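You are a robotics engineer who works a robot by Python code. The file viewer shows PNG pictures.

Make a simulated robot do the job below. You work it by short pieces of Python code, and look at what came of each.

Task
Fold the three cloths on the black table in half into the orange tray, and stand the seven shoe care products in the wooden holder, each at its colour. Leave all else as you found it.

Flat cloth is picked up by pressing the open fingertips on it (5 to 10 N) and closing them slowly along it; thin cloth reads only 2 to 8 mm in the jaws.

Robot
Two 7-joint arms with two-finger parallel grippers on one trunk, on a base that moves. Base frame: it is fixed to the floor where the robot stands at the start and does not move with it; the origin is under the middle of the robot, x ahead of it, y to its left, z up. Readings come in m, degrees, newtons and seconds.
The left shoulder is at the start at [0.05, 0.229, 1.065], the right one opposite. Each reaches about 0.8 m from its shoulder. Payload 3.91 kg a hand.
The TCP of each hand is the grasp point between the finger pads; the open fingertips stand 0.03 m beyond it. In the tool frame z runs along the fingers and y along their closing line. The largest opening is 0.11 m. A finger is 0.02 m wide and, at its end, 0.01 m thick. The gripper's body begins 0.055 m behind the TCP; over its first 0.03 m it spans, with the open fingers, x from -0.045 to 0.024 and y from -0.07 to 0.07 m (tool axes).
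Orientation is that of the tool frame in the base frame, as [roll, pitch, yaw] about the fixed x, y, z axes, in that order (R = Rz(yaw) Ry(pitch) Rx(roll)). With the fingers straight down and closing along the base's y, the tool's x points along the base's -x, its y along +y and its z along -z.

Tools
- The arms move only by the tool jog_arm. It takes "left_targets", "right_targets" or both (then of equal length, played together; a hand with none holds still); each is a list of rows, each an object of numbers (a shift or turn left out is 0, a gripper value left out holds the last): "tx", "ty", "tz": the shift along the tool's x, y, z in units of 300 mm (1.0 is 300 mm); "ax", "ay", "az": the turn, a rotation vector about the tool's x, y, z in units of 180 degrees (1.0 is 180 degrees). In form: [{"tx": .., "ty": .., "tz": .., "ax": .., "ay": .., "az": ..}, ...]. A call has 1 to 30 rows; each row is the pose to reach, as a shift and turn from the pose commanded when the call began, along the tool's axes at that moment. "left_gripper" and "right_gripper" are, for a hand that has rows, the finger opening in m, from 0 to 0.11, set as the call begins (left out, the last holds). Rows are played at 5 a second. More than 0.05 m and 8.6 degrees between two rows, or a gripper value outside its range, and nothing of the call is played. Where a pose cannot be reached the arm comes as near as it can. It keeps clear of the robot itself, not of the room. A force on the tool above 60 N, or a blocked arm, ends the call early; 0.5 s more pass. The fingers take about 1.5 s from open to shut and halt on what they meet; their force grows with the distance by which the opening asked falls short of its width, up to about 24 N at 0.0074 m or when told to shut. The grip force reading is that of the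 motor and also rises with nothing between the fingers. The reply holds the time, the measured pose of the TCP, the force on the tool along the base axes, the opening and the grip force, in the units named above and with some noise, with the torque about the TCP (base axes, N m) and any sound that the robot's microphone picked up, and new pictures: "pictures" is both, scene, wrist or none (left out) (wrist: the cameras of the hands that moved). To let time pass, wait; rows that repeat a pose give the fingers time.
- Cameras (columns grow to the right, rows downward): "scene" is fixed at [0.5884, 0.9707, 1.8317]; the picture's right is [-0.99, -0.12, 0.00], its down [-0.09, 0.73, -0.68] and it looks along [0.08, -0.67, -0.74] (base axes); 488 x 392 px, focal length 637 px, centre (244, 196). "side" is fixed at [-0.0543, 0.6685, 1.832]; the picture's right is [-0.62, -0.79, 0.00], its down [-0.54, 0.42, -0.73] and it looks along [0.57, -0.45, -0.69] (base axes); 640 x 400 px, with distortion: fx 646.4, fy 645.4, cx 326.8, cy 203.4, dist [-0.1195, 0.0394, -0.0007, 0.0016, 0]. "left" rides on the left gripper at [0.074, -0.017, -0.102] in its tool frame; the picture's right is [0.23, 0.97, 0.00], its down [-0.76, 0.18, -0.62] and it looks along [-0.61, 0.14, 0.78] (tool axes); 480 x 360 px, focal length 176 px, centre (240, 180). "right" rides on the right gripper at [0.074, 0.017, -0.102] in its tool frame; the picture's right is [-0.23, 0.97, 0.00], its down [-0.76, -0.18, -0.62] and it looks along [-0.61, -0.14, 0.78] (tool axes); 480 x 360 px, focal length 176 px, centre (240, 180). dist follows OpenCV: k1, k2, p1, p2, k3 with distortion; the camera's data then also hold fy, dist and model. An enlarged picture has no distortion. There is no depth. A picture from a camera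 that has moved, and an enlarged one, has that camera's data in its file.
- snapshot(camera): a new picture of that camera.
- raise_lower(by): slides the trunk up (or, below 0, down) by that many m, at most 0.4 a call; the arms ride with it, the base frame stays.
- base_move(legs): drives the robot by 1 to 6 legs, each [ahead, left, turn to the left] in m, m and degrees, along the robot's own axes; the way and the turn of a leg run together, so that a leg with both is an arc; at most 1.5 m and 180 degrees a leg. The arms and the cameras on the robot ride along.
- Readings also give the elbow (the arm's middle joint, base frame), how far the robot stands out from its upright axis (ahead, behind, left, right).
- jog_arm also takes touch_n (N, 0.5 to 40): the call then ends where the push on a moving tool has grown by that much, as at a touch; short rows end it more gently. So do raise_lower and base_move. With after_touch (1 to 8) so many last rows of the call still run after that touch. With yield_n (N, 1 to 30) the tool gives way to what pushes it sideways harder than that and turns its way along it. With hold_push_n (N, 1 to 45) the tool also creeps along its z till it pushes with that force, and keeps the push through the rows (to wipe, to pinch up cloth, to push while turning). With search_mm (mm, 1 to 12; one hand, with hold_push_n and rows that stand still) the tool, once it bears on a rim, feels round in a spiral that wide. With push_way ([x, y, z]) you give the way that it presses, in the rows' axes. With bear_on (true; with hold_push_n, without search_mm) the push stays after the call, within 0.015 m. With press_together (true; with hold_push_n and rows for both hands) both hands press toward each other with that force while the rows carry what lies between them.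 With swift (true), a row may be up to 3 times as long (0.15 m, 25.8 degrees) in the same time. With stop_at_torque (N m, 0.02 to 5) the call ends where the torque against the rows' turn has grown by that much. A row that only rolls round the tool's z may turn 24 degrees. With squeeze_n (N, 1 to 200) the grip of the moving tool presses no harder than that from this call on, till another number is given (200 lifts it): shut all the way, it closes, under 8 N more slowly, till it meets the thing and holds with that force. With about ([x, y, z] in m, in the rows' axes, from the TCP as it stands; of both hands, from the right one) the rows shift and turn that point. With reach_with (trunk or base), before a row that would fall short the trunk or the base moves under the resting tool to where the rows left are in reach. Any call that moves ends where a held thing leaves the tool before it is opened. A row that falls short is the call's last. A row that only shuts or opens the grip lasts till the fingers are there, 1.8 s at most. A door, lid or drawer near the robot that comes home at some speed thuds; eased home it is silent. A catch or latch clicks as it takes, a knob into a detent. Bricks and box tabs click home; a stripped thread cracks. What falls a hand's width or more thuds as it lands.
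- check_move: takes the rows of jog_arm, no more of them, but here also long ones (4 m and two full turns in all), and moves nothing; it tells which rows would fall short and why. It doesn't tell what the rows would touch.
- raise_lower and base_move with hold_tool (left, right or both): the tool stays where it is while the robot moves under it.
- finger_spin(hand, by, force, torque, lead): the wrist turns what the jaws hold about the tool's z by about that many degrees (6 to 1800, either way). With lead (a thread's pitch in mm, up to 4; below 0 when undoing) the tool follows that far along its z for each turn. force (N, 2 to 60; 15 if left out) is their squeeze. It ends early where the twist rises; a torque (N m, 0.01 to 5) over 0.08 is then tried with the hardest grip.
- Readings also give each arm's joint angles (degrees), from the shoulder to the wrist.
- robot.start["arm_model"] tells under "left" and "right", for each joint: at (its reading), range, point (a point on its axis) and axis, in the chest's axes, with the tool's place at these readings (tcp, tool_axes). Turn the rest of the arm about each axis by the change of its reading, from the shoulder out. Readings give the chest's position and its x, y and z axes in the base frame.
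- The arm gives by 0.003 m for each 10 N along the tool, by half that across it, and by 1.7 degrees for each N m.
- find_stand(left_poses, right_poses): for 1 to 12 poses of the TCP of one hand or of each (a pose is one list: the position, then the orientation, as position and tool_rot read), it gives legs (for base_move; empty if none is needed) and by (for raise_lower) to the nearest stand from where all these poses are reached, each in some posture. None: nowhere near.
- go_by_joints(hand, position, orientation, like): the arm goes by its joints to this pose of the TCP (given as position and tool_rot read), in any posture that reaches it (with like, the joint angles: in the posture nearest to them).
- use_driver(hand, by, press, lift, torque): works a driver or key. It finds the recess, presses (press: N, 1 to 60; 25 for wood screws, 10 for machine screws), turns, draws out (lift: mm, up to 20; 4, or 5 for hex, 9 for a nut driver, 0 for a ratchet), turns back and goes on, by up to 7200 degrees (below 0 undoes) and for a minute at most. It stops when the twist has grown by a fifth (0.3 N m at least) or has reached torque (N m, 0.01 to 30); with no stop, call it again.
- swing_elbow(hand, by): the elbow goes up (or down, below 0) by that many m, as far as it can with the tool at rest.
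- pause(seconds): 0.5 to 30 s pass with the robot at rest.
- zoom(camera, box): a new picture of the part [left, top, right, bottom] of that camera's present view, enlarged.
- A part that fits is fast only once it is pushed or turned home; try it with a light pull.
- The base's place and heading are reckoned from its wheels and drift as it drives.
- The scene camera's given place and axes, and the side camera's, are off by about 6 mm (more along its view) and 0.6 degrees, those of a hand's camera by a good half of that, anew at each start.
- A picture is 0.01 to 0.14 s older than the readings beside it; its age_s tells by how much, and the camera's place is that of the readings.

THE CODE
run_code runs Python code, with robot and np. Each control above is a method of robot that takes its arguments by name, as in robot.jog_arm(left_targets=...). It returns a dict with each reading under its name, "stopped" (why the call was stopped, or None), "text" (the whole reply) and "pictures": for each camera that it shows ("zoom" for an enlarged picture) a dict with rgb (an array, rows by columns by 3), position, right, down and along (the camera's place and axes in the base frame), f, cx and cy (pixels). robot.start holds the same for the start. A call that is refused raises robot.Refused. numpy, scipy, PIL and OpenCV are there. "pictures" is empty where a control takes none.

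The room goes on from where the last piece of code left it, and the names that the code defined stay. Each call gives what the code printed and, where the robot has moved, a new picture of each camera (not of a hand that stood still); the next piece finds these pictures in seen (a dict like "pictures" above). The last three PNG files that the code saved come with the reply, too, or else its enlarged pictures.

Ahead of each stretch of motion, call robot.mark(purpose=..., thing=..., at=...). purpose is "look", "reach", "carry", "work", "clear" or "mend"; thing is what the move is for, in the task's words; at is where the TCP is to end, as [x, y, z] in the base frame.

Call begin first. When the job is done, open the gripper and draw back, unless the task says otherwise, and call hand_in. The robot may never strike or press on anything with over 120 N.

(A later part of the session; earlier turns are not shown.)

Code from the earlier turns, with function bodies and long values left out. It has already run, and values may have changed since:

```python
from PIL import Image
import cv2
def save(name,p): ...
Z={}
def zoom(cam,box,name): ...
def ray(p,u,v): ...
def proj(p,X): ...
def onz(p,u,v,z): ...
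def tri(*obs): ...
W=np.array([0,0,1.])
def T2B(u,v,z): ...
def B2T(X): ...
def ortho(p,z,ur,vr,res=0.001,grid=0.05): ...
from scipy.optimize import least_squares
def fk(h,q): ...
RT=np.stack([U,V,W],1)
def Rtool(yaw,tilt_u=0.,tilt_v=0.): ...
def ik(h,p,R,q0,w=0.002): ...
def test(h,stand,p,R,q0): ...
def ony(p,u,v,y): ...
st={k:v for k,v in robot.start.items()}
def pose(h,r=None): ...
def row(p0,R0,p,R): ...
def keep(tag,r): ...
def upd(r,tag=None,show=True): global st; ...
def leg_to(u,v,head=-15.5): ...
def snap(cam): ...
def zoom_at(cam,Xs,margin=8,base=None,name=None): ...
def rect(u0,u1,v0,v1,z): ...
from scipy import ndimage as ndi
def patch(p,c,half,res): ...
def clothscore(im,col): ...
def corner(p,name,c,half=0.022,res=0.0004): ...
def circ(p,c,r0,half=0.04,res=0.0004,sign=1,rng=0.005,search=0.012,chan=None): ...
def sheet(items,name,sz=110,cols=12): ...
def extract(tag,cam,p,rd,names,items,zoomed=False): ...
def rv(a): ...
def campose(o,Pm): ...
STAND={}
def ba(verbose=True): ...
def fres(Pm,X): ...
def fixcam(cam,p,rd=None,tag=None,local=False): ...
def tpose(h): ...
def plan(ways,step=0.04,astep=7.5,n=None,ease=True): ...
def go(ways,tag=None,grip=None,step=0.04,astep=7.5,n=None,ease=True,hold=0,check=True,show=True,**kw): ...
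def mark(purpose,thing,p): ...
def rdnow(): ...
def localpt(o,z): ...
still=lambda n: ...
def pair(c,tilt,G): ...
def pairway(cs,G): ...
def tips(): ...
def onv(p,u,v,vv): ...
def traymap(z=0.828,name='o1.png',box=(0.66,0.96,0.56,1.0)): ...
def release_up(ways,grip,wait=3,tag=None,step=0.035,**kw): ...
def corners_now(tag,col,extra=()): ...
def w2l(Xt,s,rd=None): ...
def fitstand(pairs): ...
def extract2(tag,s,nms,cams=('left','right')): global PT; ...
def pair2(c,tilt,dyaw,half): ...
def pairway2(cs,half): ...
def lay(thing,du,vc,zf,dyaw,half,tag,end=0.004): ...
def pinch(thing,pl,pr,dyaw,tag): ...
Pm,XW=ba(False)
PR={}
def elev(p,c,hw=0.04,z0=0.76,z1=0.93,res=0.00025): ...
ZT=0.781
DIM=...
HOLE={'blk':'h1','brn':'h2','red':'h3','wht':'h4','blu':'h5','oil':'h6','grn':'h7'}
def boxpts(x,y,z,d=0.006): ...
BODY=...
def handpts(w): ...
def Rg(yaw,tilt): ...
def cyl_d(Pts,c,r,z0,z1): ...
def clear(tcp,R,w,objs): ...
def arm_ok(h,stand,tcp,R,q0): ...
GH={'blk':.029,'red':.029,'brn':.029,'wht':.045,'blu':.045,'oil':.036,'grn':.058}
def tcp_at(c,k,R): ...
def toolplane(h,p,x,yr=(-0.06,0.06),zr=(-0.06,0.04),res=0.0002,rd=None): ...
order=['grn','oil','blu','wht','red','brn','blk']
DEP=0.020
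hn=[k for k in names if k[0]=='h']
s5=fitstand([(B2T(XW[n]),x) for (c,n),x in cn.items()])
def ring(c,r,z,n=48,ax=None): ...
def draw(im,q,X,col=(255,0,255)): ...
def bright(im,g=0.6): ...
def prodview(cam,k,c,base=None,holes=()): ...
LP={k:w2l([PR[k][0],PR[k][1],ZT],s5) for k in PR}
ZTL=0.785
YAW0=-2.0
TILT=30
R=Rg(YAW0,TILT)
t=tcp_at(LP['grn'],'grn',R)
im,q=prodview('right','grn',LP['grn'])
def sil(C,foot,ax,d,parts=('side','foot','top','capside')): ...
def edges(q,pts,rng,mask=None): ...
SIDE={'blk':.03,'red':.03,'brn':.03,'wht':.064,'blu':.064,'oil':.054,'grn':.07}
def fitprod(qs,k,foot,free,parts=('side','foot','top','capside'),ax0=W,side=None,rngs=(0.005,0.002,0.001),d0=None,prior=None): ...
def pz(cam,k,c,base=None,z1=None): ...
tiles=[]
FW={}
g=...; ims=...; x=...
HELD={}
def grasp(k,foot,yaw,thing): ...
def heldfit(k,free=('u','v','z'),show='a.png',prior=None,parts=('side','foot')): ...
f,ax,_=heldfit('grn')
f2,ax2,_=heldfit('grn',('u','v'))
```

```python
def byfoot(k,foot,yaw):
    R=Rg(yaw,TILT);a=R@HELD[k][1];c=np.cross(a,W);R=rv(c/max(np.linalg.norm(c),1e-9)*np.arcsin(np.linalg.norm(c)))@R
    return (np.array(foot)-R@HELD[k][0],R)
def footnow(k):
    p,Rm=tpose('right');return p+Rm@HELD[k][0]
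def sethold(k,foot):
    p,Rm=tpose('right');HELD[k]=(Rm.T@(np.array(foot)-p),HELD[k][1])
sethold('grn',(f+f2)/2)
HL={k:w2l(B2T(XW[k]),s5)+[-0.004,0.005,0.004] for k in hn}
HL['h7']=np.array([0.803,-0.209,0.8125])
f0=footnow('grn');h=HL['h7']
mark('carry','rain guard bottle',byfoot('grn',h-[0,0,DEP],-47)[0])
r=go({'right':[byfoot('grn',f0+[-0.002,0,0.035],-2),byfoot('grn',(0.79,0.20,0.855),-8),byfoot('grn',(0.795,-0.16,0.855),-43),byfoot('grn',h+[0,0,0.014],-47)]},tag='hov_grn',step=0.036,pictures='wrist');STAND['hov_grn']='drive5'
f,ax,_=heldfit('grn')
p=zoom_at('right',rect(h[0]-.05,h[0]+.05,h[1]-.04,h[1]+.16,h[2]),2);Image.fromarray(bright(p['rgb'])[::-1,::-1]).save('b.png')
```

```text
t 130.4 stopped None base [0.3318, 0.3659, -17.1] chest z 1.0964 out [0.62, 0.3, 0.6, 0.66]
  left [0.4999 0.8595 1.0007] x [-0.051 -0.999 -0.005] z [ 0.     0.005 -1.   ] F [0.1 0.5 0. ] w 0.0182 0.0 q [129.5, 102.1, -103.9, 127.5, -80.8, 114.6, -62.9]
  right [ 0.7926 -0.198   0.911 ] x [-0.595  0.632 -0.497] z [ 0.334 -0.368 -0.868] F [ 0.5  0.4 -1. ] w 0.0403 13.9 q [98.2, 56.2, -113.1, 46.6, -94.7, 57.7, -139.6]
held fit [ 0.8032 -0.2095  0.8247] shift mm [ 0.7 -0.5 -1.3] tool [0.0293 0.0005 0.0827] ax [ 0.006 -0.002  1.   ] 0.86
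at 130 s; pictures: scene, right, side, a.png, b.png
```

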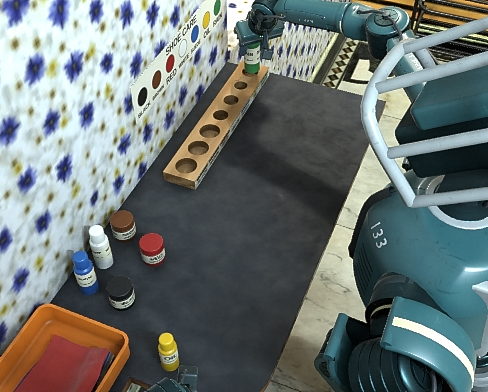

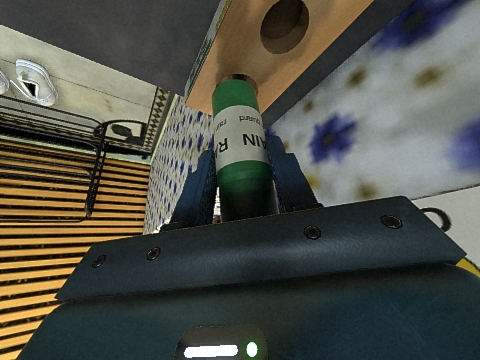

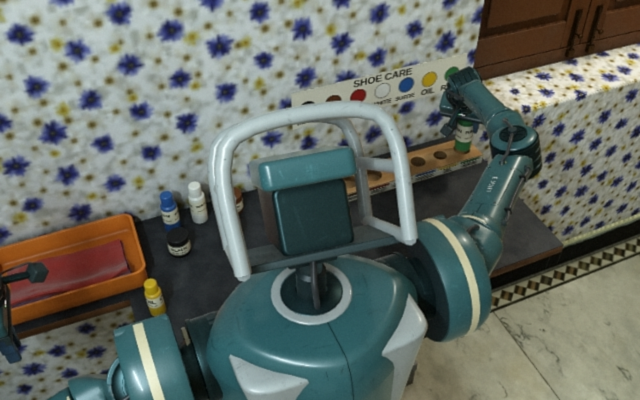

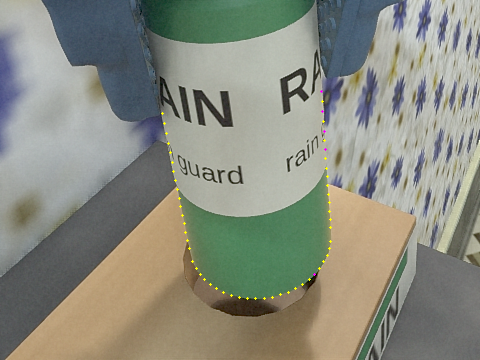

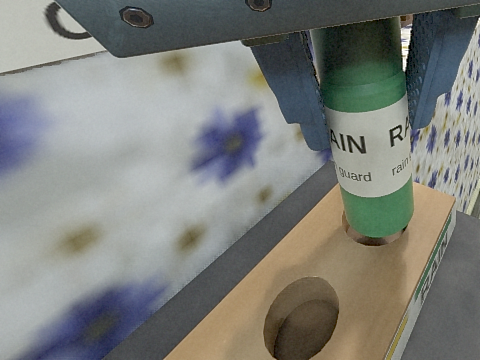

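```python
HRAD={'h1':.02535,'h2':.02535,'h3':.02535,'h4':.0193,'h5':.0193,'h6':.0172,'h7':.0217};PITCH=0.0642
def occl(C,X,cyls):
    for foot,r,ht in cyls:
        t=np.linspace(0,1,200)[:,None];Pp=X+(C-X)*t*0.25/np.linalg.norm(C-X)
        if ((np.hypot(Pp[:,0]-foot[0],Pp[:,1]-foot[1])<r+0.0012)&(Pp[:,2]>foot[2]-0.001)&(Pp[:,2]<foot[2]+ht)).any(): return True
    return False
def holefit(qs,hk,h0,cyls,th0=-0.036,free=(0,1,2,3),nb=1,rngs=(0.004,0.0015,0.0008)):
    i0=int(hk[1]);x=np.r_[h0,th0/20];xi=x.copy();idx=list(free)
    def model(x):
        Rz=rv([0,0,x[3]*20]);out=[]
        for i in range(max(1,i0-nb),min(7,i0+nb)+1):
            c=x[:3]+Rz@np.array([0,(i0-i)*PITCH,0]);r=HRAD['h%d'%i]
            for a in np.linspace(0,2*np.pi,60,endpoint=False):
                n=np.array([np.cos(a),np.sin(a),0]);out.append((c+r*n,n,i))
        return out
    for rng in rngs:
        m=model(x);E=[]
        for q in qs:
            C=B2T(q['position']);e=edges(q,m,rng);E.append([None if (b is None or occl(C,a[0],cyls)) else b for a,b in zip(m,e)])
        def f(y):
            xx=x.copy();xx[idx]=y/1000;X=np.array([p[0] for p in model(xx)])@RT.T;out=[]
            for q,e in zip(qs,E):
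                a=proj(q,X);out+=[(a[i]-m_[0])@m_[1]/m_[2] for i,m_ in enumerate(e) if m_ is not None]
            return np.r_[out,0.15*(y-xi[idx]*1000)/np.array([8,8,4,.5])[idx]]
        s=least_squares(f,x[idx]*1000,loss='cauchy',f_scale=0.2);x[idx]=s.x/1000
    ims=[]
    for q,e in zip(qs,E):
        im=bright(q['rgb'])
        for (px,py),m_ in zip(proj(q,np.array([p[0] for p in model(x)])@RT.T),e):
            if m_ is not None: cv2.circle(im,(int(px),int(py)),1,(255,0,255) if abs((np.array([px,py])-m_[0])@m_[1]/m_[2])>0.35 else (255,255,0),-1)
        ims.append(im)
    return x[:3],x[3]*20,ims,(abs(s.fun)<0.3).mean(),len(s.fun)
PLACED={}
def l2w(Xl,s=None):
    s=s5 if s is None else s;b=B2T(np.r_[st['robot x, y, heading'][:2],0]);return b+np.r_[s[:2],0]+rv([0,0,s[2]])@(np.array(Xl)-b)
def measure(k,fixed=('scene','side')):
    hk=HOLE[k];h0=HL[hk];f,ax,im0=heldfit(k,show=None);base=snap('right');qs=[]
    i0=int(hk[1])
    for j in (0,1):
        if i0-j<1: continue
        c=h0+[0,j*PITCH,0];qs.append(fixcam('right',zoom_at('right',rect(c[0]-.032,c[0]+.032,c[1]-.032,c[1]+.032,c[2]),2,base=base),local=True))
    cyl=[(f,DIM[k][0],0.2)]+[(h0+[0,(i0-int(HOLE[j][1]))*PITCH,-0.02],DIM[j][0]+0.002,0.2) for j in PLACED]
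    h,th_,ims,g,n=holefit(qs,hk,h0,cyl)
    print('hole',h,'th',round(th_,4),round(g,2),n,'hole-foot mm',((h-f)*1000).round(1))
    tiles=[im0]+[i[::-1,::-1] for i in ims];dw=None
    if fixed:
        hw=B2T(XW[hk]);f0=hw-rv([0,0,s5[2]])@(h-f);zt=max(GH[k]-0.012,0.016)
        qf=[pz(c,k,f0,z1=zt+0.01) for c in fixed]
        x,ax,ims2,g=fitprod(qf,k,f0,('u','v','z') if len(fixed)>1 else ('u','v'),parts=('side','foot'),side=zt,rngs=(0.003,0.0015,0.001))
        qh=[fixcam(c,zoom_at(c,rect(hw[0]-.035,hw[0]+.035,hw[1]-.035,hw[1]+.1,hw[2]),2)) for c in fixed]
        h2,_,ims3,g2,n=holefit(qh,hk,hw,[(x[:3],DIM[k][0],0.2)],th0=0,free=(0,1),rngs=(0.002,0.001))
        dw=rv([0,0,-s5[2]])@(h2-x[:3]);print('fixed cams: hole-foot mm',(dw*1000).round(1),round(g,2),round(g2,2),((h2-hw)*1000).round(1))
        tiles+=[cv2.resize(i[:360,(i.shape[1]-480)//2:][:,:480],(480,360)) for i in ims2]
    while len(tiles)%3: tiles.append(np.zeros((360,480,3),np.uint8))
    Image.fromarray(np.vstack([np.hstack(tiles[i:i+3]) for i in range(0,len(tiles),3)])).save('m.png')
    return f,h,dw
f,h,dw=measure('grn')
```

```text
held fit [ 0.8032 -0.2095  0.8248] shift mm [ 0.7 -0.4 -1.3] tool [0.0293 0.0005 0.0826] ax [ 0.006 -0.002  1.   ] 0.83
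hole [ 0.8092 -0.2131  0.8136] th -0.0357 0.92 59 hole-foot mm [  6.   -3.6 -11.2]
fixed cams: hole-foot mm [  7.   -5.6 -14.9] 0.76 0.98 [-0.   0.2  0. ]
at 130 s; pictures: m.png
```

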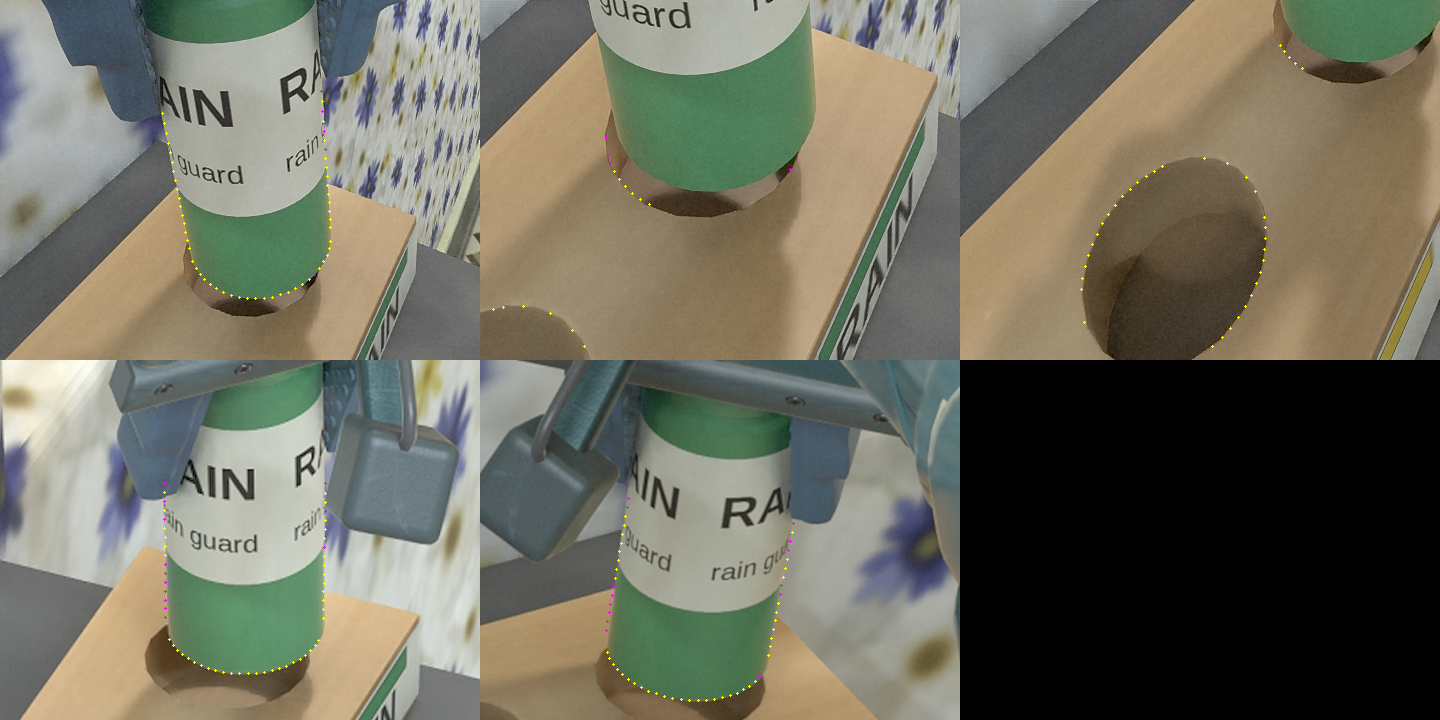

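```python
def insert(k,d,yaw,touch=3):
    f0=footnow(k);tgt=f0+np.array(d)
    r=go({'right':[byfoot(k,tgt+[0,0,0.007],yaw),byfoot(k,tgt+[0,0,0.0],yaw),byfoot(k,tgt+[0,0,-DEP-0.004],yaw)]},tag='in_'+k,step=0.005,ease=False,touch_n=touch,pictures='wrist');STAND['in_'+k]='drive5'
    f1=footnow(k);print('foot',f1,'below the rim mm',round((tgt[2]-f1[2])*1000,1),'off mm',((f1-tgt)[:2]*1000).round(1),'torque',B2T(st['right_ft_torque']))
    return tgt
tgt=insert('grn',[0.0064,-0.0045,-0.0133],-47)
hw=B2T(XW['h7']);p=zoom_at('scene',rect(hw[0]-.035,hw[0]+.035,hw[1]-.035,hw[1]+.035,hw[2])+[T2B(hw[0],hw[1],0.87)],2);save('a.png',p)
```

```text
t 132.9 stopped stopped in row 9 (right hand): the force on the tool changed by as much as was asked; the commanded pose now lies on the row's line, as far along as the tool got base [0.3318, 0.3659, -17.1] chest z 1.0963 out [0.63, 0.3, 0.6, 0.67]
  left [0.4999 0.8595 1.0005] x [-0.051 -0.999 -0.005] z [-0.001  0.005 -1.   ] F [0.3 0.5 0.1] w 0.0182 0.0 q [129.5, 102.1, -103.9, 127.5, -80.8, 114.6, -62.9]
  right [ 0.7984 -0.2024  0.8774] x [-0.589  0.63  -0.506] z [ 0.344 -0.371 -0.863] F [0.5 0.2 0.5] w 0.0403 13.7 q [92.7, 54.0, -112.1, 42.0, -93.2, 53.0, -140.5]
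foot [ 0.8093 -0.2138  0.7926] below the rim mm 20.1 off mm [ 0.4 -0.2] torque [-0.0037  0.0509 -0.03  ]
at 133 s; pictures: scene, right, side, a.png
```

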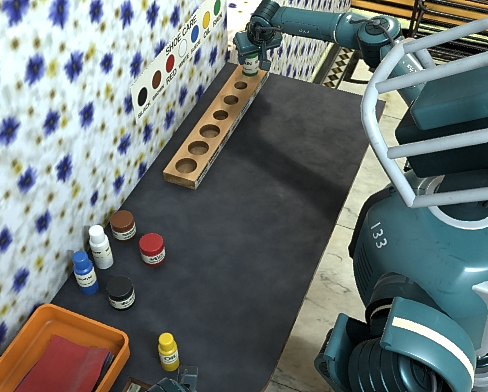

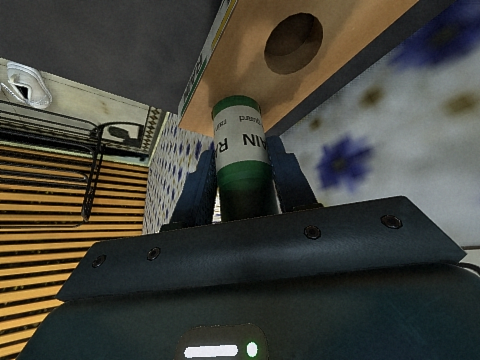

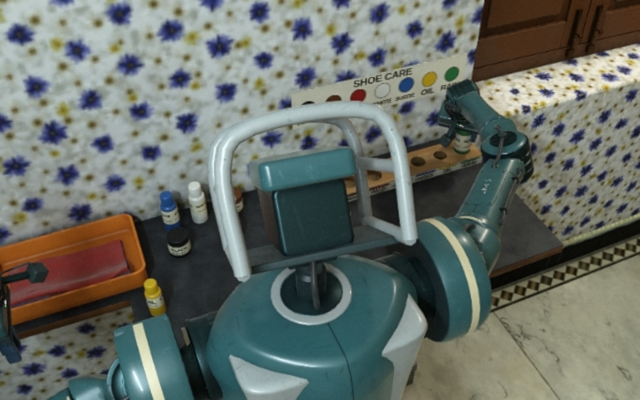

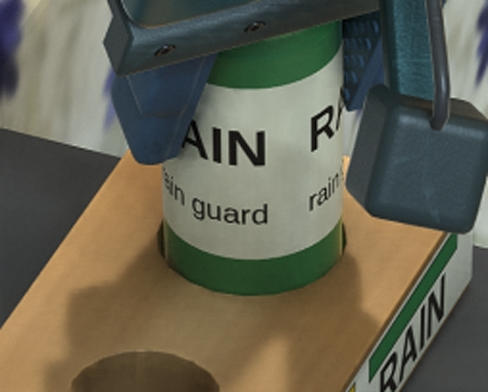

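```python
def placed(k):
    f=footnow(k);PLACED[k]=f.copy();i0=int(HOLE[k][1])
    for i in range(1,i0+1): HL['h%d'%i]=f+[0,0,DEP]+rv([0,0,-0.0357])@np.array([0,(i0-i)*PITCH,0])
placed('grn')
corr=LP['grn']-w2l(np.r_[PR['grn'][:2],0.7854],s5);print(corr)
for k in order[1:]: LP[k]=w2l(np.r_[PR[k][:2],0.785],s5)+corr
NAME={'grn':'rain guard bottle','oil':'leather oil bottle','blu':'suede wash bottle','wht':'white canvas whitener bottle','red':'red shoe cream jar','brn':'brown shoe cream jar','blk':'black shoe cream jar'}
def letgo_and_reach(k0,k1,yaw1,via,w_open,back=0.07,pre=0.055):
    p,Rm=tpose('right');R=Rg(yaw1,TILT);t=tcp_at(LP[k1],k1,R)
    mark('clear',NAME[k0],p-back*Rm[:,2])
    r=release_up({'right':[(p-back*Rm[:,2],Rm)]},w_open,wait=3,step=0.025,show=False) if False else None
    way=[(p-0.5*back*Rm[:,2],Rm),(p-back*Rm[:,2],Rm)]+[(np.array(a),Rg(y,TILT)) for a,y in via]+[(t-(pre+0.04)*R[:,2],R),(t-pre*R[:,2],R)]
    rows,ps=plan({'right':way},0.043);n=len(rows['right']);print('rows',n)
    return way,ps['right'],n
def pathclear(ps,w,objs,sub=3):
    best=(9,None)
    for (a,Ra),(b,Rb) in zip(ps[:-1],ps[1:]):
        for s_ in np.arange(1,sub+1)/sub:
            d=clear(a+(b-a)*s_,Rb,w,objs)
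            if d[0]<best[0]: best=(d[0],d[1],(a+(b-a)*s_).round(3))
    return best
def objs_now(excl=()):
    return {k:(PLACED[k] if k in PLACED else LP[k]) for k in order if k not in excl}
def handpts(w):
    f=np.vstack([boxpts((-.01,.01),(w/2,w/2+.01),(0,.03),.004),boxpts((-.011,.011),(w/2,w/2+.015),(-.038,0.002),.004),boxpts((-.014,.014),(w/2,w/2+.02),(-.055,-.038))])
    return np.vstack([BODY,f,f*[1,-1,1]])
way,ps,n=letgo_and_reach('grn','oil',20,[((0.70,0.0,0.965),-30),((0.62,0.42,0.95),8)],0.062)
print(pathclear(ps,0.062,objs_now()))
r=release_up({'right':way[:2]},0.062,step=0.028)
mark('reach',NAME['oil'],tcp_at(LP['oil'],'oil',Rg(20,TILT)))
r=go({'right':way[2:]},tag='pre_oil',step=0.044,pictures='wrist');STAND['pre_oil']='drive5'
def locate(k,prior=None,parts=('side','foot','top','capside')):
    x,ax,ims,g=fitprod([pz('right',k,LP[k])],k,LP[k],('u','v','z'),parts=parts,rngs=(0.006,0.003,0.0015,0.001),prior=prior);print(k,'at',x[:3],'shift mm',((x[:3]-LP[k])*1000).round(1),round(g,2))
    Image.fromarray(ims[0][::-1,::-1]).save('a.png');return x[:3]
x=locate('oil')
```

```text
[-0.0044  0.0037  0.    ]
rows 25
(np.float64(0.010339176101094687), 'grn', array([ 0.79 , -0.193,  0.899]))
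t 135.0 stopped None base [0.3318, 0.3659, -17.1] chest z 1.0963 out [0.61, 0.3, 0.6, 0.65]
  left [0.5    0.8596 1.0006] x [-0.052 -0.999 -0.005] z [-0.001  0.005 -1.   ] F [ 0.3  0.5 -0.1] w 0.0182 0.0 q [129.5, 102.1, -103.9, 127.5, -80.8, 114.6, -62.9]
  right [ 0.7743 -0.1758  0.9386] x [-0.59   0.628 -0.508] z [ 0.346 -0.371 -0.862] F [0.9 0.4 0.1] w 0.0622 0.0 q [104.5, 62.5, -113.3, 61.0, -101.6, 62.5, -131.6]
t 140.0 stopped None base [0.3318, 0.3659, -17.1] chest z 1.0959 out [0.42, 0.3, 0.6, 0.3]
  left [0.5    0.8595 1.0007] x [-0.052 -0.999 -0.005] z [ 0.     0.005 -1.   ] F [ 0.2  0.1 -0.1] w 0.0182 0.1 q [129.6, 102.0, -103.8, 127.5, -80.7, 114.7, -62.9]
  right [0.6127 0.6087 0.8969] x [-0.818 -0.29  -0.497] z [ 0.466  0.172 -0.868] F [0.5 0.  0.3] w 0.0622 0.0 q [100.6, -12.5, -104.3, 93.2, -111.4, 70.9, -88.5]
oil at [0.647  0.6193 0.7836] shift mm [-3.3 -3.  -1.4] 0.95
at 140 s; pictures: scene, right, side, a.png
```

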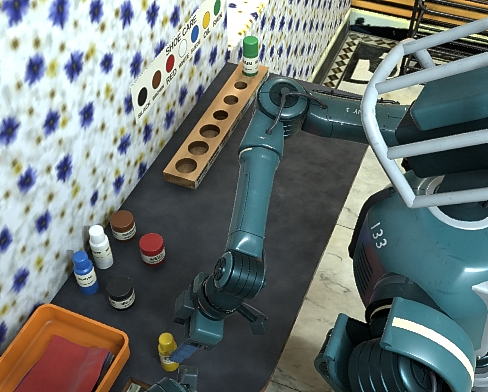

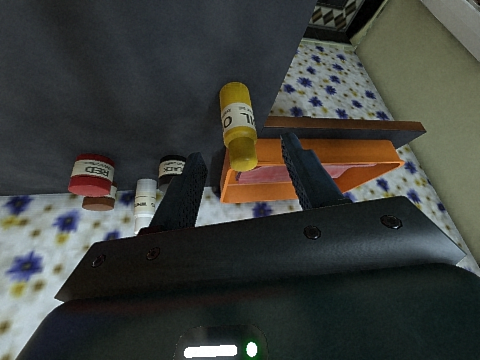

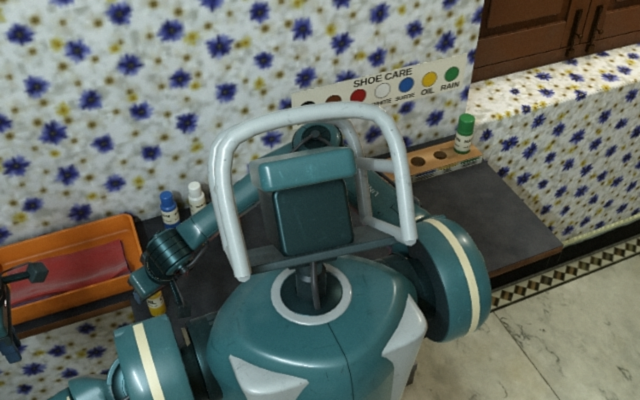

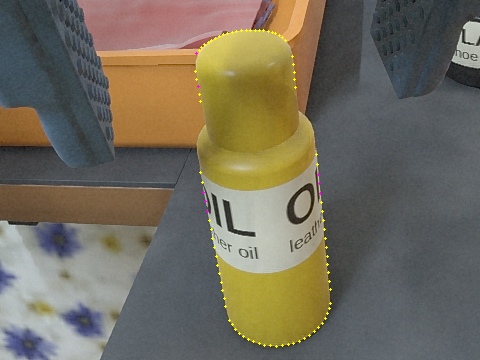

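```python
def heldclear(ps,k,objs):
    best=(9,None)
    for (a,Ra),(b,Rb) in zip(ps[:-1],ps[1:]):
        for s_ in(0.33,0.66,1):
            f=a+(b-a)*s_+Rb@HELD[k][0]
            for j,c in objs.items():
                dr=np.hypot(*(f-c)[:2])-DIM[k][0]-DIM[j][0];dz=f[2]-c[2]-DIM[j][3];d=np.hypot(dr,dz) if dr>0 and dz>0 else max(dr,dz)
                if d<best[0]: best=(d,j,f.round(3))
    return best
def carry(k,yaw0,yaw1,via,hover=0.014,up=0.035):
    f1,ax,_=heldfit(k,show=None);f2,ax,_=heldfit(k,('u','v'),show=None);sethold(k,f2*0.7+f1*0.3)
    f0=footnow(k);h=HL[HOLE[k]]
    way=[byfoot(k,f0+[-0.002,0,up],yaw0)]+[byfoot(k,a,y) for a,y in via]+[byfoot(k,h+[-0.008,0.008,hover+0.02],yaw1),byfoot(k,h+[0,0,hover],yaw1)]
    rows,ps=plan({'right':way},0.042);o=objs_now((k,));a=pathclear(ps['right'],2*DIM[k][0],o);b=heldclear(ps['right'],k,o);print(len(rows['right']),a,b)
    assert a[0]>0.003 and b[0]>0.008
    mark('carry',NAME[k],byfoot(k,h-[0,0,DEP],yaw1)[0])
    r=go({'right':way},tag='hov_'+k,step=0.042,pictures='wrist');STAND['hov_'+k]='drive5';return r
LP['oil']=x.copy();LP['oil'][2]=0.784
r=grasp('oil',LP['oil'],20,NAME['oil'])
r=carry('oil',20,-47,[((0.66,0.52,0.85),12),((0.73,0.1,0.86),-25)])
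f,h,dw=measure('oil')
```

```text
t 143.8 stopped None base [0.3318, 0.3659, -17.1] chest z 1.0958 out [0.44, 0.3, 0.6, 0.3]
  left [0.4999 0.8595 1.0006] x [-0.052 -0.999 -0.005] z [ 0.     0.005 -1.   ] F [ 0.1  0.4 -0.2] w 0.0182 0.1 q [129.6, 102.0, -103.8, 127.5, -80.7, 114.7, -62.9]
  right [0.6327 0.6141 0.8464] x [-0.812 -0.297 -0.503] z [ 0.473  0.171 -0.864] F [0.8 0.  0.4] w 0.0302 13.8 q [95.2, -14.7, -110.0, 87.0, -116.0, 66.0, -89.4]
foot in tool (array([0.0183, 0.0001, 0.0616]), array([-0.503 , -0.0015, -0.8643]))
held fit [0.6511 0.6198 0.7801] shift mm [ 4.1  0.5 -3.9] tool [ 0.0167 -0.0008  0.067 ] ax [-0. -0.  1.] 1.0
held fit [0.6475 0.6187 0.784 ] shift mm [ 0.6 -0.7  0. ] tool [ 0.018  -0.0007  0.0617] ax [-0. -0.  1.] 0.67
24 (np.float64(0.02243032668360306), 'grn', array([ 0.801, -0.137,  0.89 ])) (np.float64(0.027241471433195493), 'grn', array([ 0.812, -0.15 ,  0.827]))
t 149.1 stopped None base [0.3318, 0.3659, -17.1] chest z 1.0966 out [0.63, 0.3, 0.6, 0.6]
  left [0.5    0.8595 1.0007] x [-0.052 -0.999 -0.005] z [ 0.     0.005 -1.   ] F [-0.1  0.2 -0.2] w 0.0182 0.0 q [129.5, 102.1, -103.9, 127.5, -80.8, 114.6, -62.9]
  right [ 0.8022 -0.1367  0.8904] x [-0.589  0.632 -0.503] z [ 0.341 -0.37  -0.864] F [ 0.3  0.5 -0.5] w 0.0302 13.5 q [100.1, 55.7, -118.1, 59.1, -100.1, 56.9, -124.1]
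held fit [ 0.8147 -0.1508  0.8233] shift mm [ 1.9 -1.3 -3.6] tool [ 0.0175 -0.0002  0.0675] ax [0.001 0.001 1.   ] 1.0
hole [ 0.8111 -0.1494  0.8121] th -0.0431 0.92 126 hole-foot mm [ -3.7   1.4 -11.2]
fixed cams: hole-foot mm [ -2.3  -1.4 -14.5] 0.74 0.92 [-0. -0.  0.]
at 149 s; pictures: scene, right, side, m.png
```

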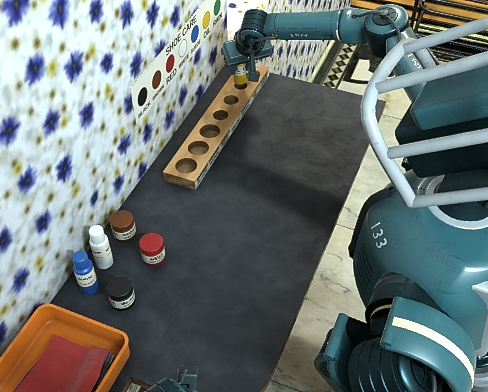

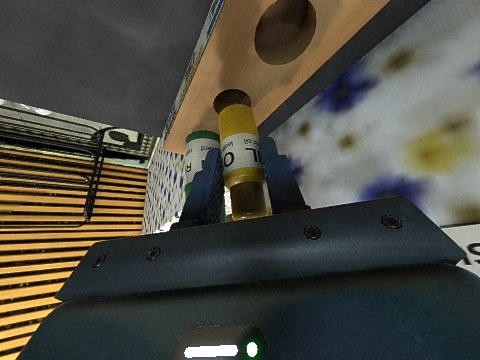

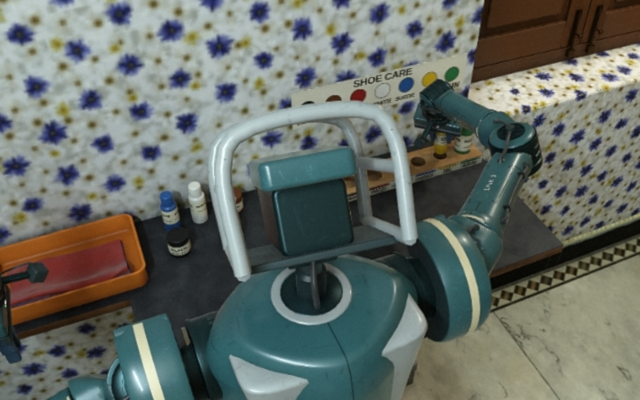

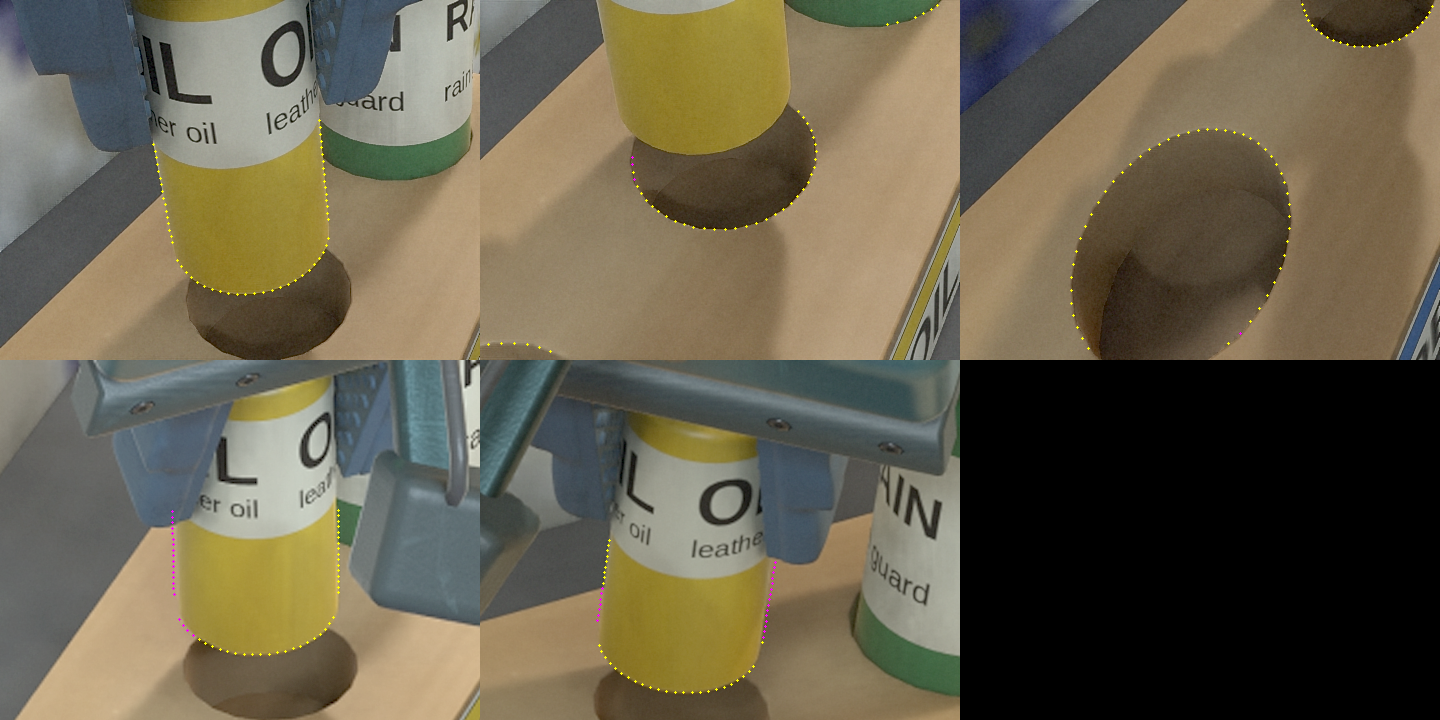

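```python
LAB={'oil':0.026,'grn':0.024,'wht':0.026,'blu':0.026,'red':0.0075,'brn':0.0075,'blk':0.0075}
RB0={k:DIM[k][0]-0.0004 for k in DIM}
def heldfit(k,free=('u','v','z'),show='a.png',prior=None,parts=('side','foot')):
    p,Rm=tpose('right');foot=p+Rm@HELD[k][0];ax0=Rm@HELD[k][1]
    q=pz('right',k,foot,z1=0.035)
    x,ax,ims,g=fitprod([q],k,foot,free,parts=parts,ax0=ax0,d0=(RB0[k],DIM[k][1],LAB[k],DIM[k][3]),rngs=(0.003,0.0015,0.001),prior=prior)
    print('held fit',x[:3],'shift mm',((x[:3]-foot)*1000).round(1),'tool',(Rm.T@(x[:3]-p)).round(4),'ax',ax.round(3),round(g,2),'rb',x[5].round(5))
    if show: Image.fromarray(ims[0][::-1,::-1]).save(show)
    return x[:3],ax,ims[0][::-1,::-1]
def measure(k,fixed=('scene','side')):
    hk=HOLE[k];h0=HL[hk];f,ax,im0=heldfit(k,show=None,prior=[8,8,1.5]);base=snap('right');qs=[];i0=int(hk[1])
    for j in (0,1):
        if i0-j<1: continue
        c=h0+[0,j*PITCH,0];qs.append(fixcam('right',zoom_at('right',rect(c[0]-.032,c[0]+.032,c[1]-.032,c[1]+.032,c[2]),2,base=base),local=True))
    cyl=[(f,DIM[k][0]-0.0008,0.2)]+[(h0+[0,(i0-int(HOLE[j][1]))*PITCH,-0.02],DIM[j][0]+0.003,0.2) for j in PLACED]
    h,th_,ims,g,n=holefit(qs,hk,h0,cyl)
    print('hole',h,'vs expected',((h-h0)*1000).round(1),'th',round(th_,4),round(g,2),n,'hole-foot mm',((h-f)*1000).round(1))
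    tiles=[im0]+[i[::-1,::-1] for i in ims];dw=dj=None
    if fixed:
        hw=B2T(XW[hk]);Rs=rv([0,0,s5[2]]);f0=hw-Rs@(h-f);d0=(RB0[k],DIM[k][1],LAB[k],DIM[k][3])
        qf=[pz(c,k,f0,z1=0.035) for c in fixed]
        if len(fixed)>1:
            x,ax,ims2,g=fitprod(qf,k,f0,('u','v','z'),parts=('side','foot'),d0=d0,rngs=(0.003,0.0015,0.001))
            dw=Rs.T@(hw-x[:3]);print('fixed cams: hole-foot mm',(dw*1000).round(1),round(g,2))
        # hand camera moved into the world frame by the hole it saw
        q=dict(pz('right',k,f,z1=0.035));M=RT@Rs@RT.T
        q['position']=T2B(*hw)+M@(q['position']-T2B(*h))
        for a in('right','down','along'): q[a]=M@q[a]
        x,ax,ims2,g=fitprod(qf+[q],k,f0,('u','v','z'),parts=('side','foot'),d0=d0,rngs=(0.003,0.0015,0.001))
        dj=Rs.T@(hw-x[:3]);print('joint: hole-foot mm',(dj*1000).round(1),round(g,2))
        tiles+=[cv2.resize(i[:360,(i.shape[1]-480)//2:][:,:480],(480,360)) for i in ims2[:-1]]
    while len(tiles)%3: tiles.append(np.zeros((360,480,3),np.uint8))
    Image.fromarray(np.vstack([np.hstack(tiles[i:i+3]) for i in range(0,len(tiles),3)])).save('m.png')
    print('by joints alone mm',((h0-footnow(k))*1000).round(1))
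    return h-f,dw,dj
d1,d2,d3=measure('oil')
```

```text
held fit [ 0.8129 -0.1483  0.826 ] shift mm [ 0.1  1.2 -0.8] tool [0.0188 0.0002 0.0636] ax [0.001 0.001 1.   ] 1.0 rb 0.01582
hole [ 0.8111 -0.1494  0.8122] vs expected [-0.6  0.3 -0.4] th -0.0412 0.93 120 hole-foot mm [ -1.9  -1.1 -13.8]
fixed cams: hole-foot mm [ -1.7  -2.1 -14.9] 0.77
joint: hole-foot mm [ -1.5  -2.  -14.9] 0.8
by joints alone mm [ -1.2  -0.1 -14.2]
at 149 s; pictures: m.png
```

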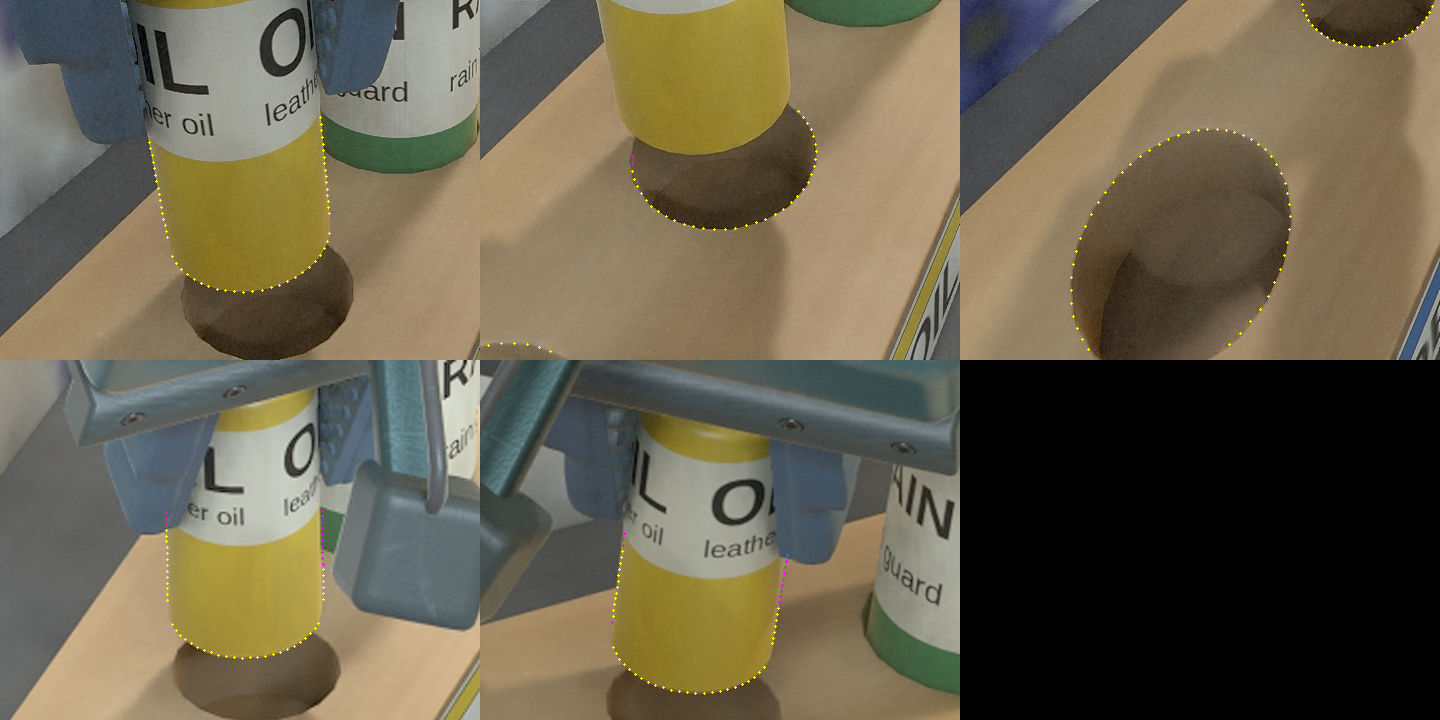

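```python
tgt=insert('oil',[-0.0016,-0.0016,-0.0145],-47)
def seated(k,tgt): return tgt[2]-footnow(k)[2]>0.0175
def nxt(k0,k1,yaw1,via,w_rel,w_open=None,back=0.07):
    placed(k0)
    way,ps,n=letgo_and_reach(k0,k1,yaw1,via,w_rel,back=back)
    a=pathclear(ps[:4],w_rel,objs_now());b=pathclear(ps[3:],w_open or w_rel,objs_now());print(a,b);assert min(a[0],b[0])>0.003
    release_up({'right':way[:2]},w_rel,step=0.028)
    mark('reach',NAME[k1],tcp_at(LP[k1],k1,Rg(yaw1,TILT)))
    r=go({'right':way[2:]},tag='pre_'+k1,step=0.044,pictures='wrist',grip=w_open);STAND['pre_'+k1]='drive5'
if seated('oil',tgt):
    nxt('oil','blu',-2,[((0.73,0.05,0.965),-30),((0.76,0.42,0.965),-5)],0.05)
    x=locate('blu')
```

```text
t 151.4 stopped stopped in row 8 (right hand): the force on the tool changed by as much as was asked; the commanded pose now lies on the row's line, as far along as the tool got base [0.3318, 0.3659, -17.1] chest z 1.0965 out [0.63, 0.3, 0.6, 0.6]
  left [0.4999 0.8595 1.0005] x [-0.051 -0.999 -0.005] z [ 0.     0.005 -1.   ] F [0.2 0.1 0. ] w 0.0182 0.0 q [129.5, 102.1, -103.9, 127.5, -80.8, 114.6, -62.9]
  right [ 0.8013 -0.1385  0.8561] x [-0.589  0.632 -0.503] z [ 0.341 -0.37  -0.864] F [0.5 0.7 0.8] w 0.0302 13.6 q [95.7, 54.9, -118.1, 57.5, -100.5, 53.0, -122.9]
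foot [ 0.8119 -0.1513  0.7925] below the rim mm 19.8 off mm [ 0.7 -0.2] torque [-0.023   0.0455 -0.04  ]
rows 22
(np.float64(0.008549371452118322), 'oil', array([ 0.793, -0.13 ,  0.878])) (np.float64(0.017240701230756272), 'blu', array([0.828, 0.53 , 0.904]))
t 153.4 stopped None base [0.3318, 0.3659, -17.1] chest z 1.0965 out [0.61, 0.3, 0.6, 0.58]
  left [0.5    0.8594 1.0006] x [-0.052 -0.999 -0.005] z [-0.001  0.005 -1.   ] F [-0.1  0.1  0.1] w 0.0182 0.2 q [129.5, 102.1, -103.9, 127.5, -80.8, 114.6, -62.9]
  right [ 0.7762 -0.1133  0.9164] x [-0.591  0.631 -0.503] z [ 0.341 -0.37  -0.864] F [0.3 0.5 0. ] w 0.0504 0.0 q [105.9, 61.7, -117.7, 72.9, -105.8, 63.2, -117.5]
t 157.7 stopped None base [0.3318, 0.3659, -17.1] chest z 1.0965 out [0.63, 0.3, 0.6, 0.3]
  left [0.5    0.8595 1.0006] x [-0.052 -0.999 -0.005] z [ 0.     0.005 -1.   ] F [0.1 0.  0.2] w 0.0182 0.1 q [129.5, 102.1, -103.9, 127.5, -80.8, 114.6, -62.9]
  right [0.8268 0.5302 0.9041] x [-0.866  0.03  -0.498] z [ 0.498 -0.016 -0.867] F [0.4 0.2 0.5] w 0.0504 0.0 q [95.1, -12.3, -106.5, 51.0, -103.2, 67.0, -110.2]
blu at [0.8675 0.528  0.7852] shift mm [-3.3 -0.6  0.2] 0.72
at 158 s; pictures: scene, right, side, a.png
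```

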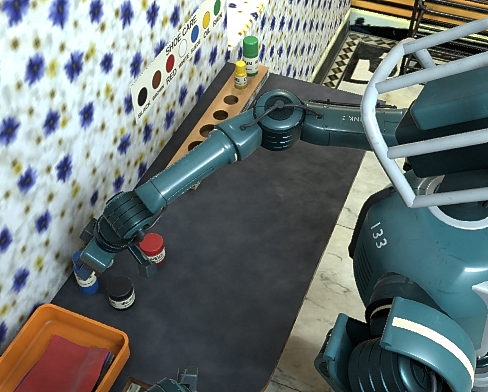

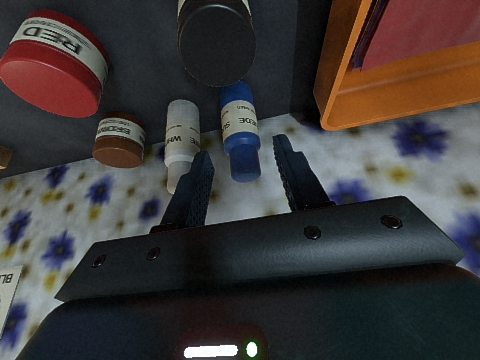

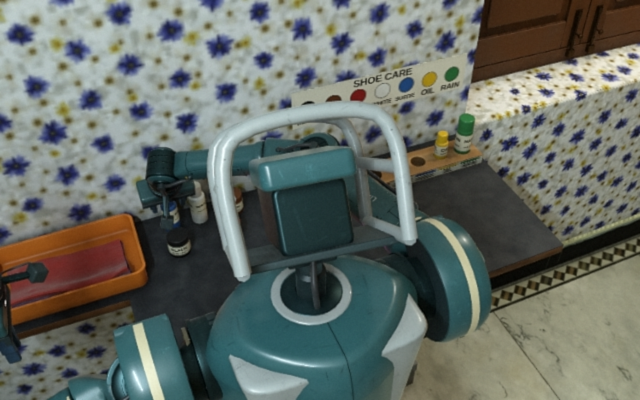

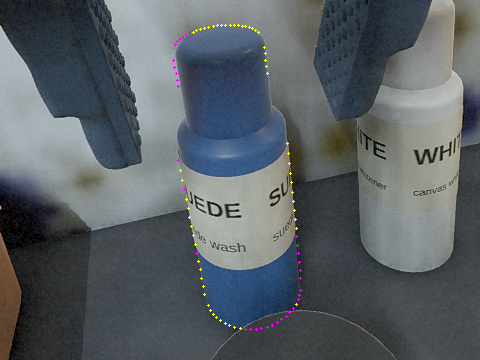

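```python
dlt=x-LP['blu'];LP['blu']=x.copy()
for k in('wht','blk'): LP[k][:2]+=dlt[:2]
R=Rg(-2,TILT);t=tcp_at(LP['blu'],'blu',R);rows,ps=plan({'right':[(t,R)]},0.016);a=pathclear([tpose('right')]+ps['right'],0.0504,objs_now());print(a)
assert a[0]>0.004
r=grasp('blu',LP['blu'],-2,NAME['blu'])
def carry(k,yaw0,yaw1,via,hover=0.014,up=0.035):
    f2,ax,_=heldfit(k,show=None,prior=[4,4,0.7]);sethold(k,f2)
    f0=footnow(k);h=HL[HOLE[k]]
    way=[byfoot(k,f0+[-0.002,0,up],yaw0)]+[byfoot(k,a,y) for a,y in via]+[byfoot(k,h+[-0.008,0.008,hover+0.02],yaw1),byfoot(k,h+[0,0,hover],yaw1)]
    rows,ps=plan({'right':way},0.04);o=objs_now((k,));a=pathclear(ps['right'],2*DIM[k][0],o);b=heldclear(ps['right'],k,o);print(len(rows['right']),a,b)
    assert a[0]>0.003 and b[0]>0.008
    mark('carry',NAME[k],byfoot(k,h-[0,0,DEP],yaw1)[0])
    r=go({'right':way},tag='hov_'+k,step=0.04,pictures='wrist');STAND['hov_'+k]='drive5';return r
r=carry('blu',-2,-47,[((0.835,0.528,0.865),-2),((0.775,0.46,0.872),-6),((0.765,0.15,0.868),-30)],up=0.05)
d1,d2,d3=measure('blu')
```

```text
(np.float64(0.0066805277779364985), 'blu', array([0.843, 0.529, 0.875]))
t 161.1 stopped None base [0.3318, 0.3659, -17.1] chest z 1.0964 out [0.65, 0.3, 0.6, 0.3]
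  left [0.5    0.8596 1.0006] x [-0.052 -0.999 -0.005] z [ 0.     0.005 -1.   ] F [-0.   0.4  0. ] w 0.0182 0.0 q [129.5, 102.1, -103.9, 127.5, -80.8, 114.6, -62.9]
  right [0.8525 0.5291 0.8565] x [-0.865  0.032 -0.5  ] z [ 0.5   -0.015 -0.866] F [0.6 0.6 0.1] w 0.0344 13.5 q [87.8, -17.6, -108.2, 36.2, -103.9, 61.6, -117.4]
foot in tool (array([ 0.0226, -0.0007,  0.0692]), array([-0.5  ,  0.003, -0.866]))
held fit [0.8693 0.5286 0.7831] shift mm [ 1.8  0.6 -2.1] tool [ 0.0221 -0.0001  0.072 ] ax [-0. -0.  1.] 0.92 rb 0.01785
22 (np.float64(0.01980338829792986), 'wht', array([0.852, 0.529, 0.881])) (np.float64(0.02416891683341747), 'blk', array([0.854, 0.528, 0.849]))
t 166.0 stopped None base [0.3318, 0.3659, -17.1] chest z 1.0964 out [0.63, 0.3, 0.6, 0.54]
  left [0.5    0.8595 1.0007] x [-0.052 -0.999 -0.005] z [ 0.     0.005 -1.   ] F [ 0.1 -0.1  0.2] w 0.0182 0.1 q [129.5, 102.1, -103.8, 127.5, -80.8, 114.6, -62.9]
  right [ 0.804  -0.0749  0.9023] x [-0.594  0.63  -0.5  ] z [ 0.343 -0.364 -0.866] F [ 0.5  0.4 -0.3] w 0.0344 13.7 q [103.4, 54.9, -118.3, 70.0, -104.8, 62.1, -113.1]
held fit [ 0.8154 -0.087   0.8283] shift mm [-0.1  0.1 -0.6] tool [ 0.0226 -0.0001  0.0724] ax [0.002 0.002 1.   ] 0.98 rb 0.01785
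hole [ 0.8129 -0.0856  0.8116] vs expected [-1.3  1.6 -0.9] th -0.0434 0.98 116 hole-foot mm [ -2.5   1.4 -16.7]
fixed cams: hole-foot mm [ -2.3   0.3 -18.2] 0.91
joint: hole-foot mm [ -2.1   0.3 -18.3] 0.75
by joints alone mm [ -1.4  -0.  -16.4]
at 166 s; pictures: scene, right, side, m.png
```

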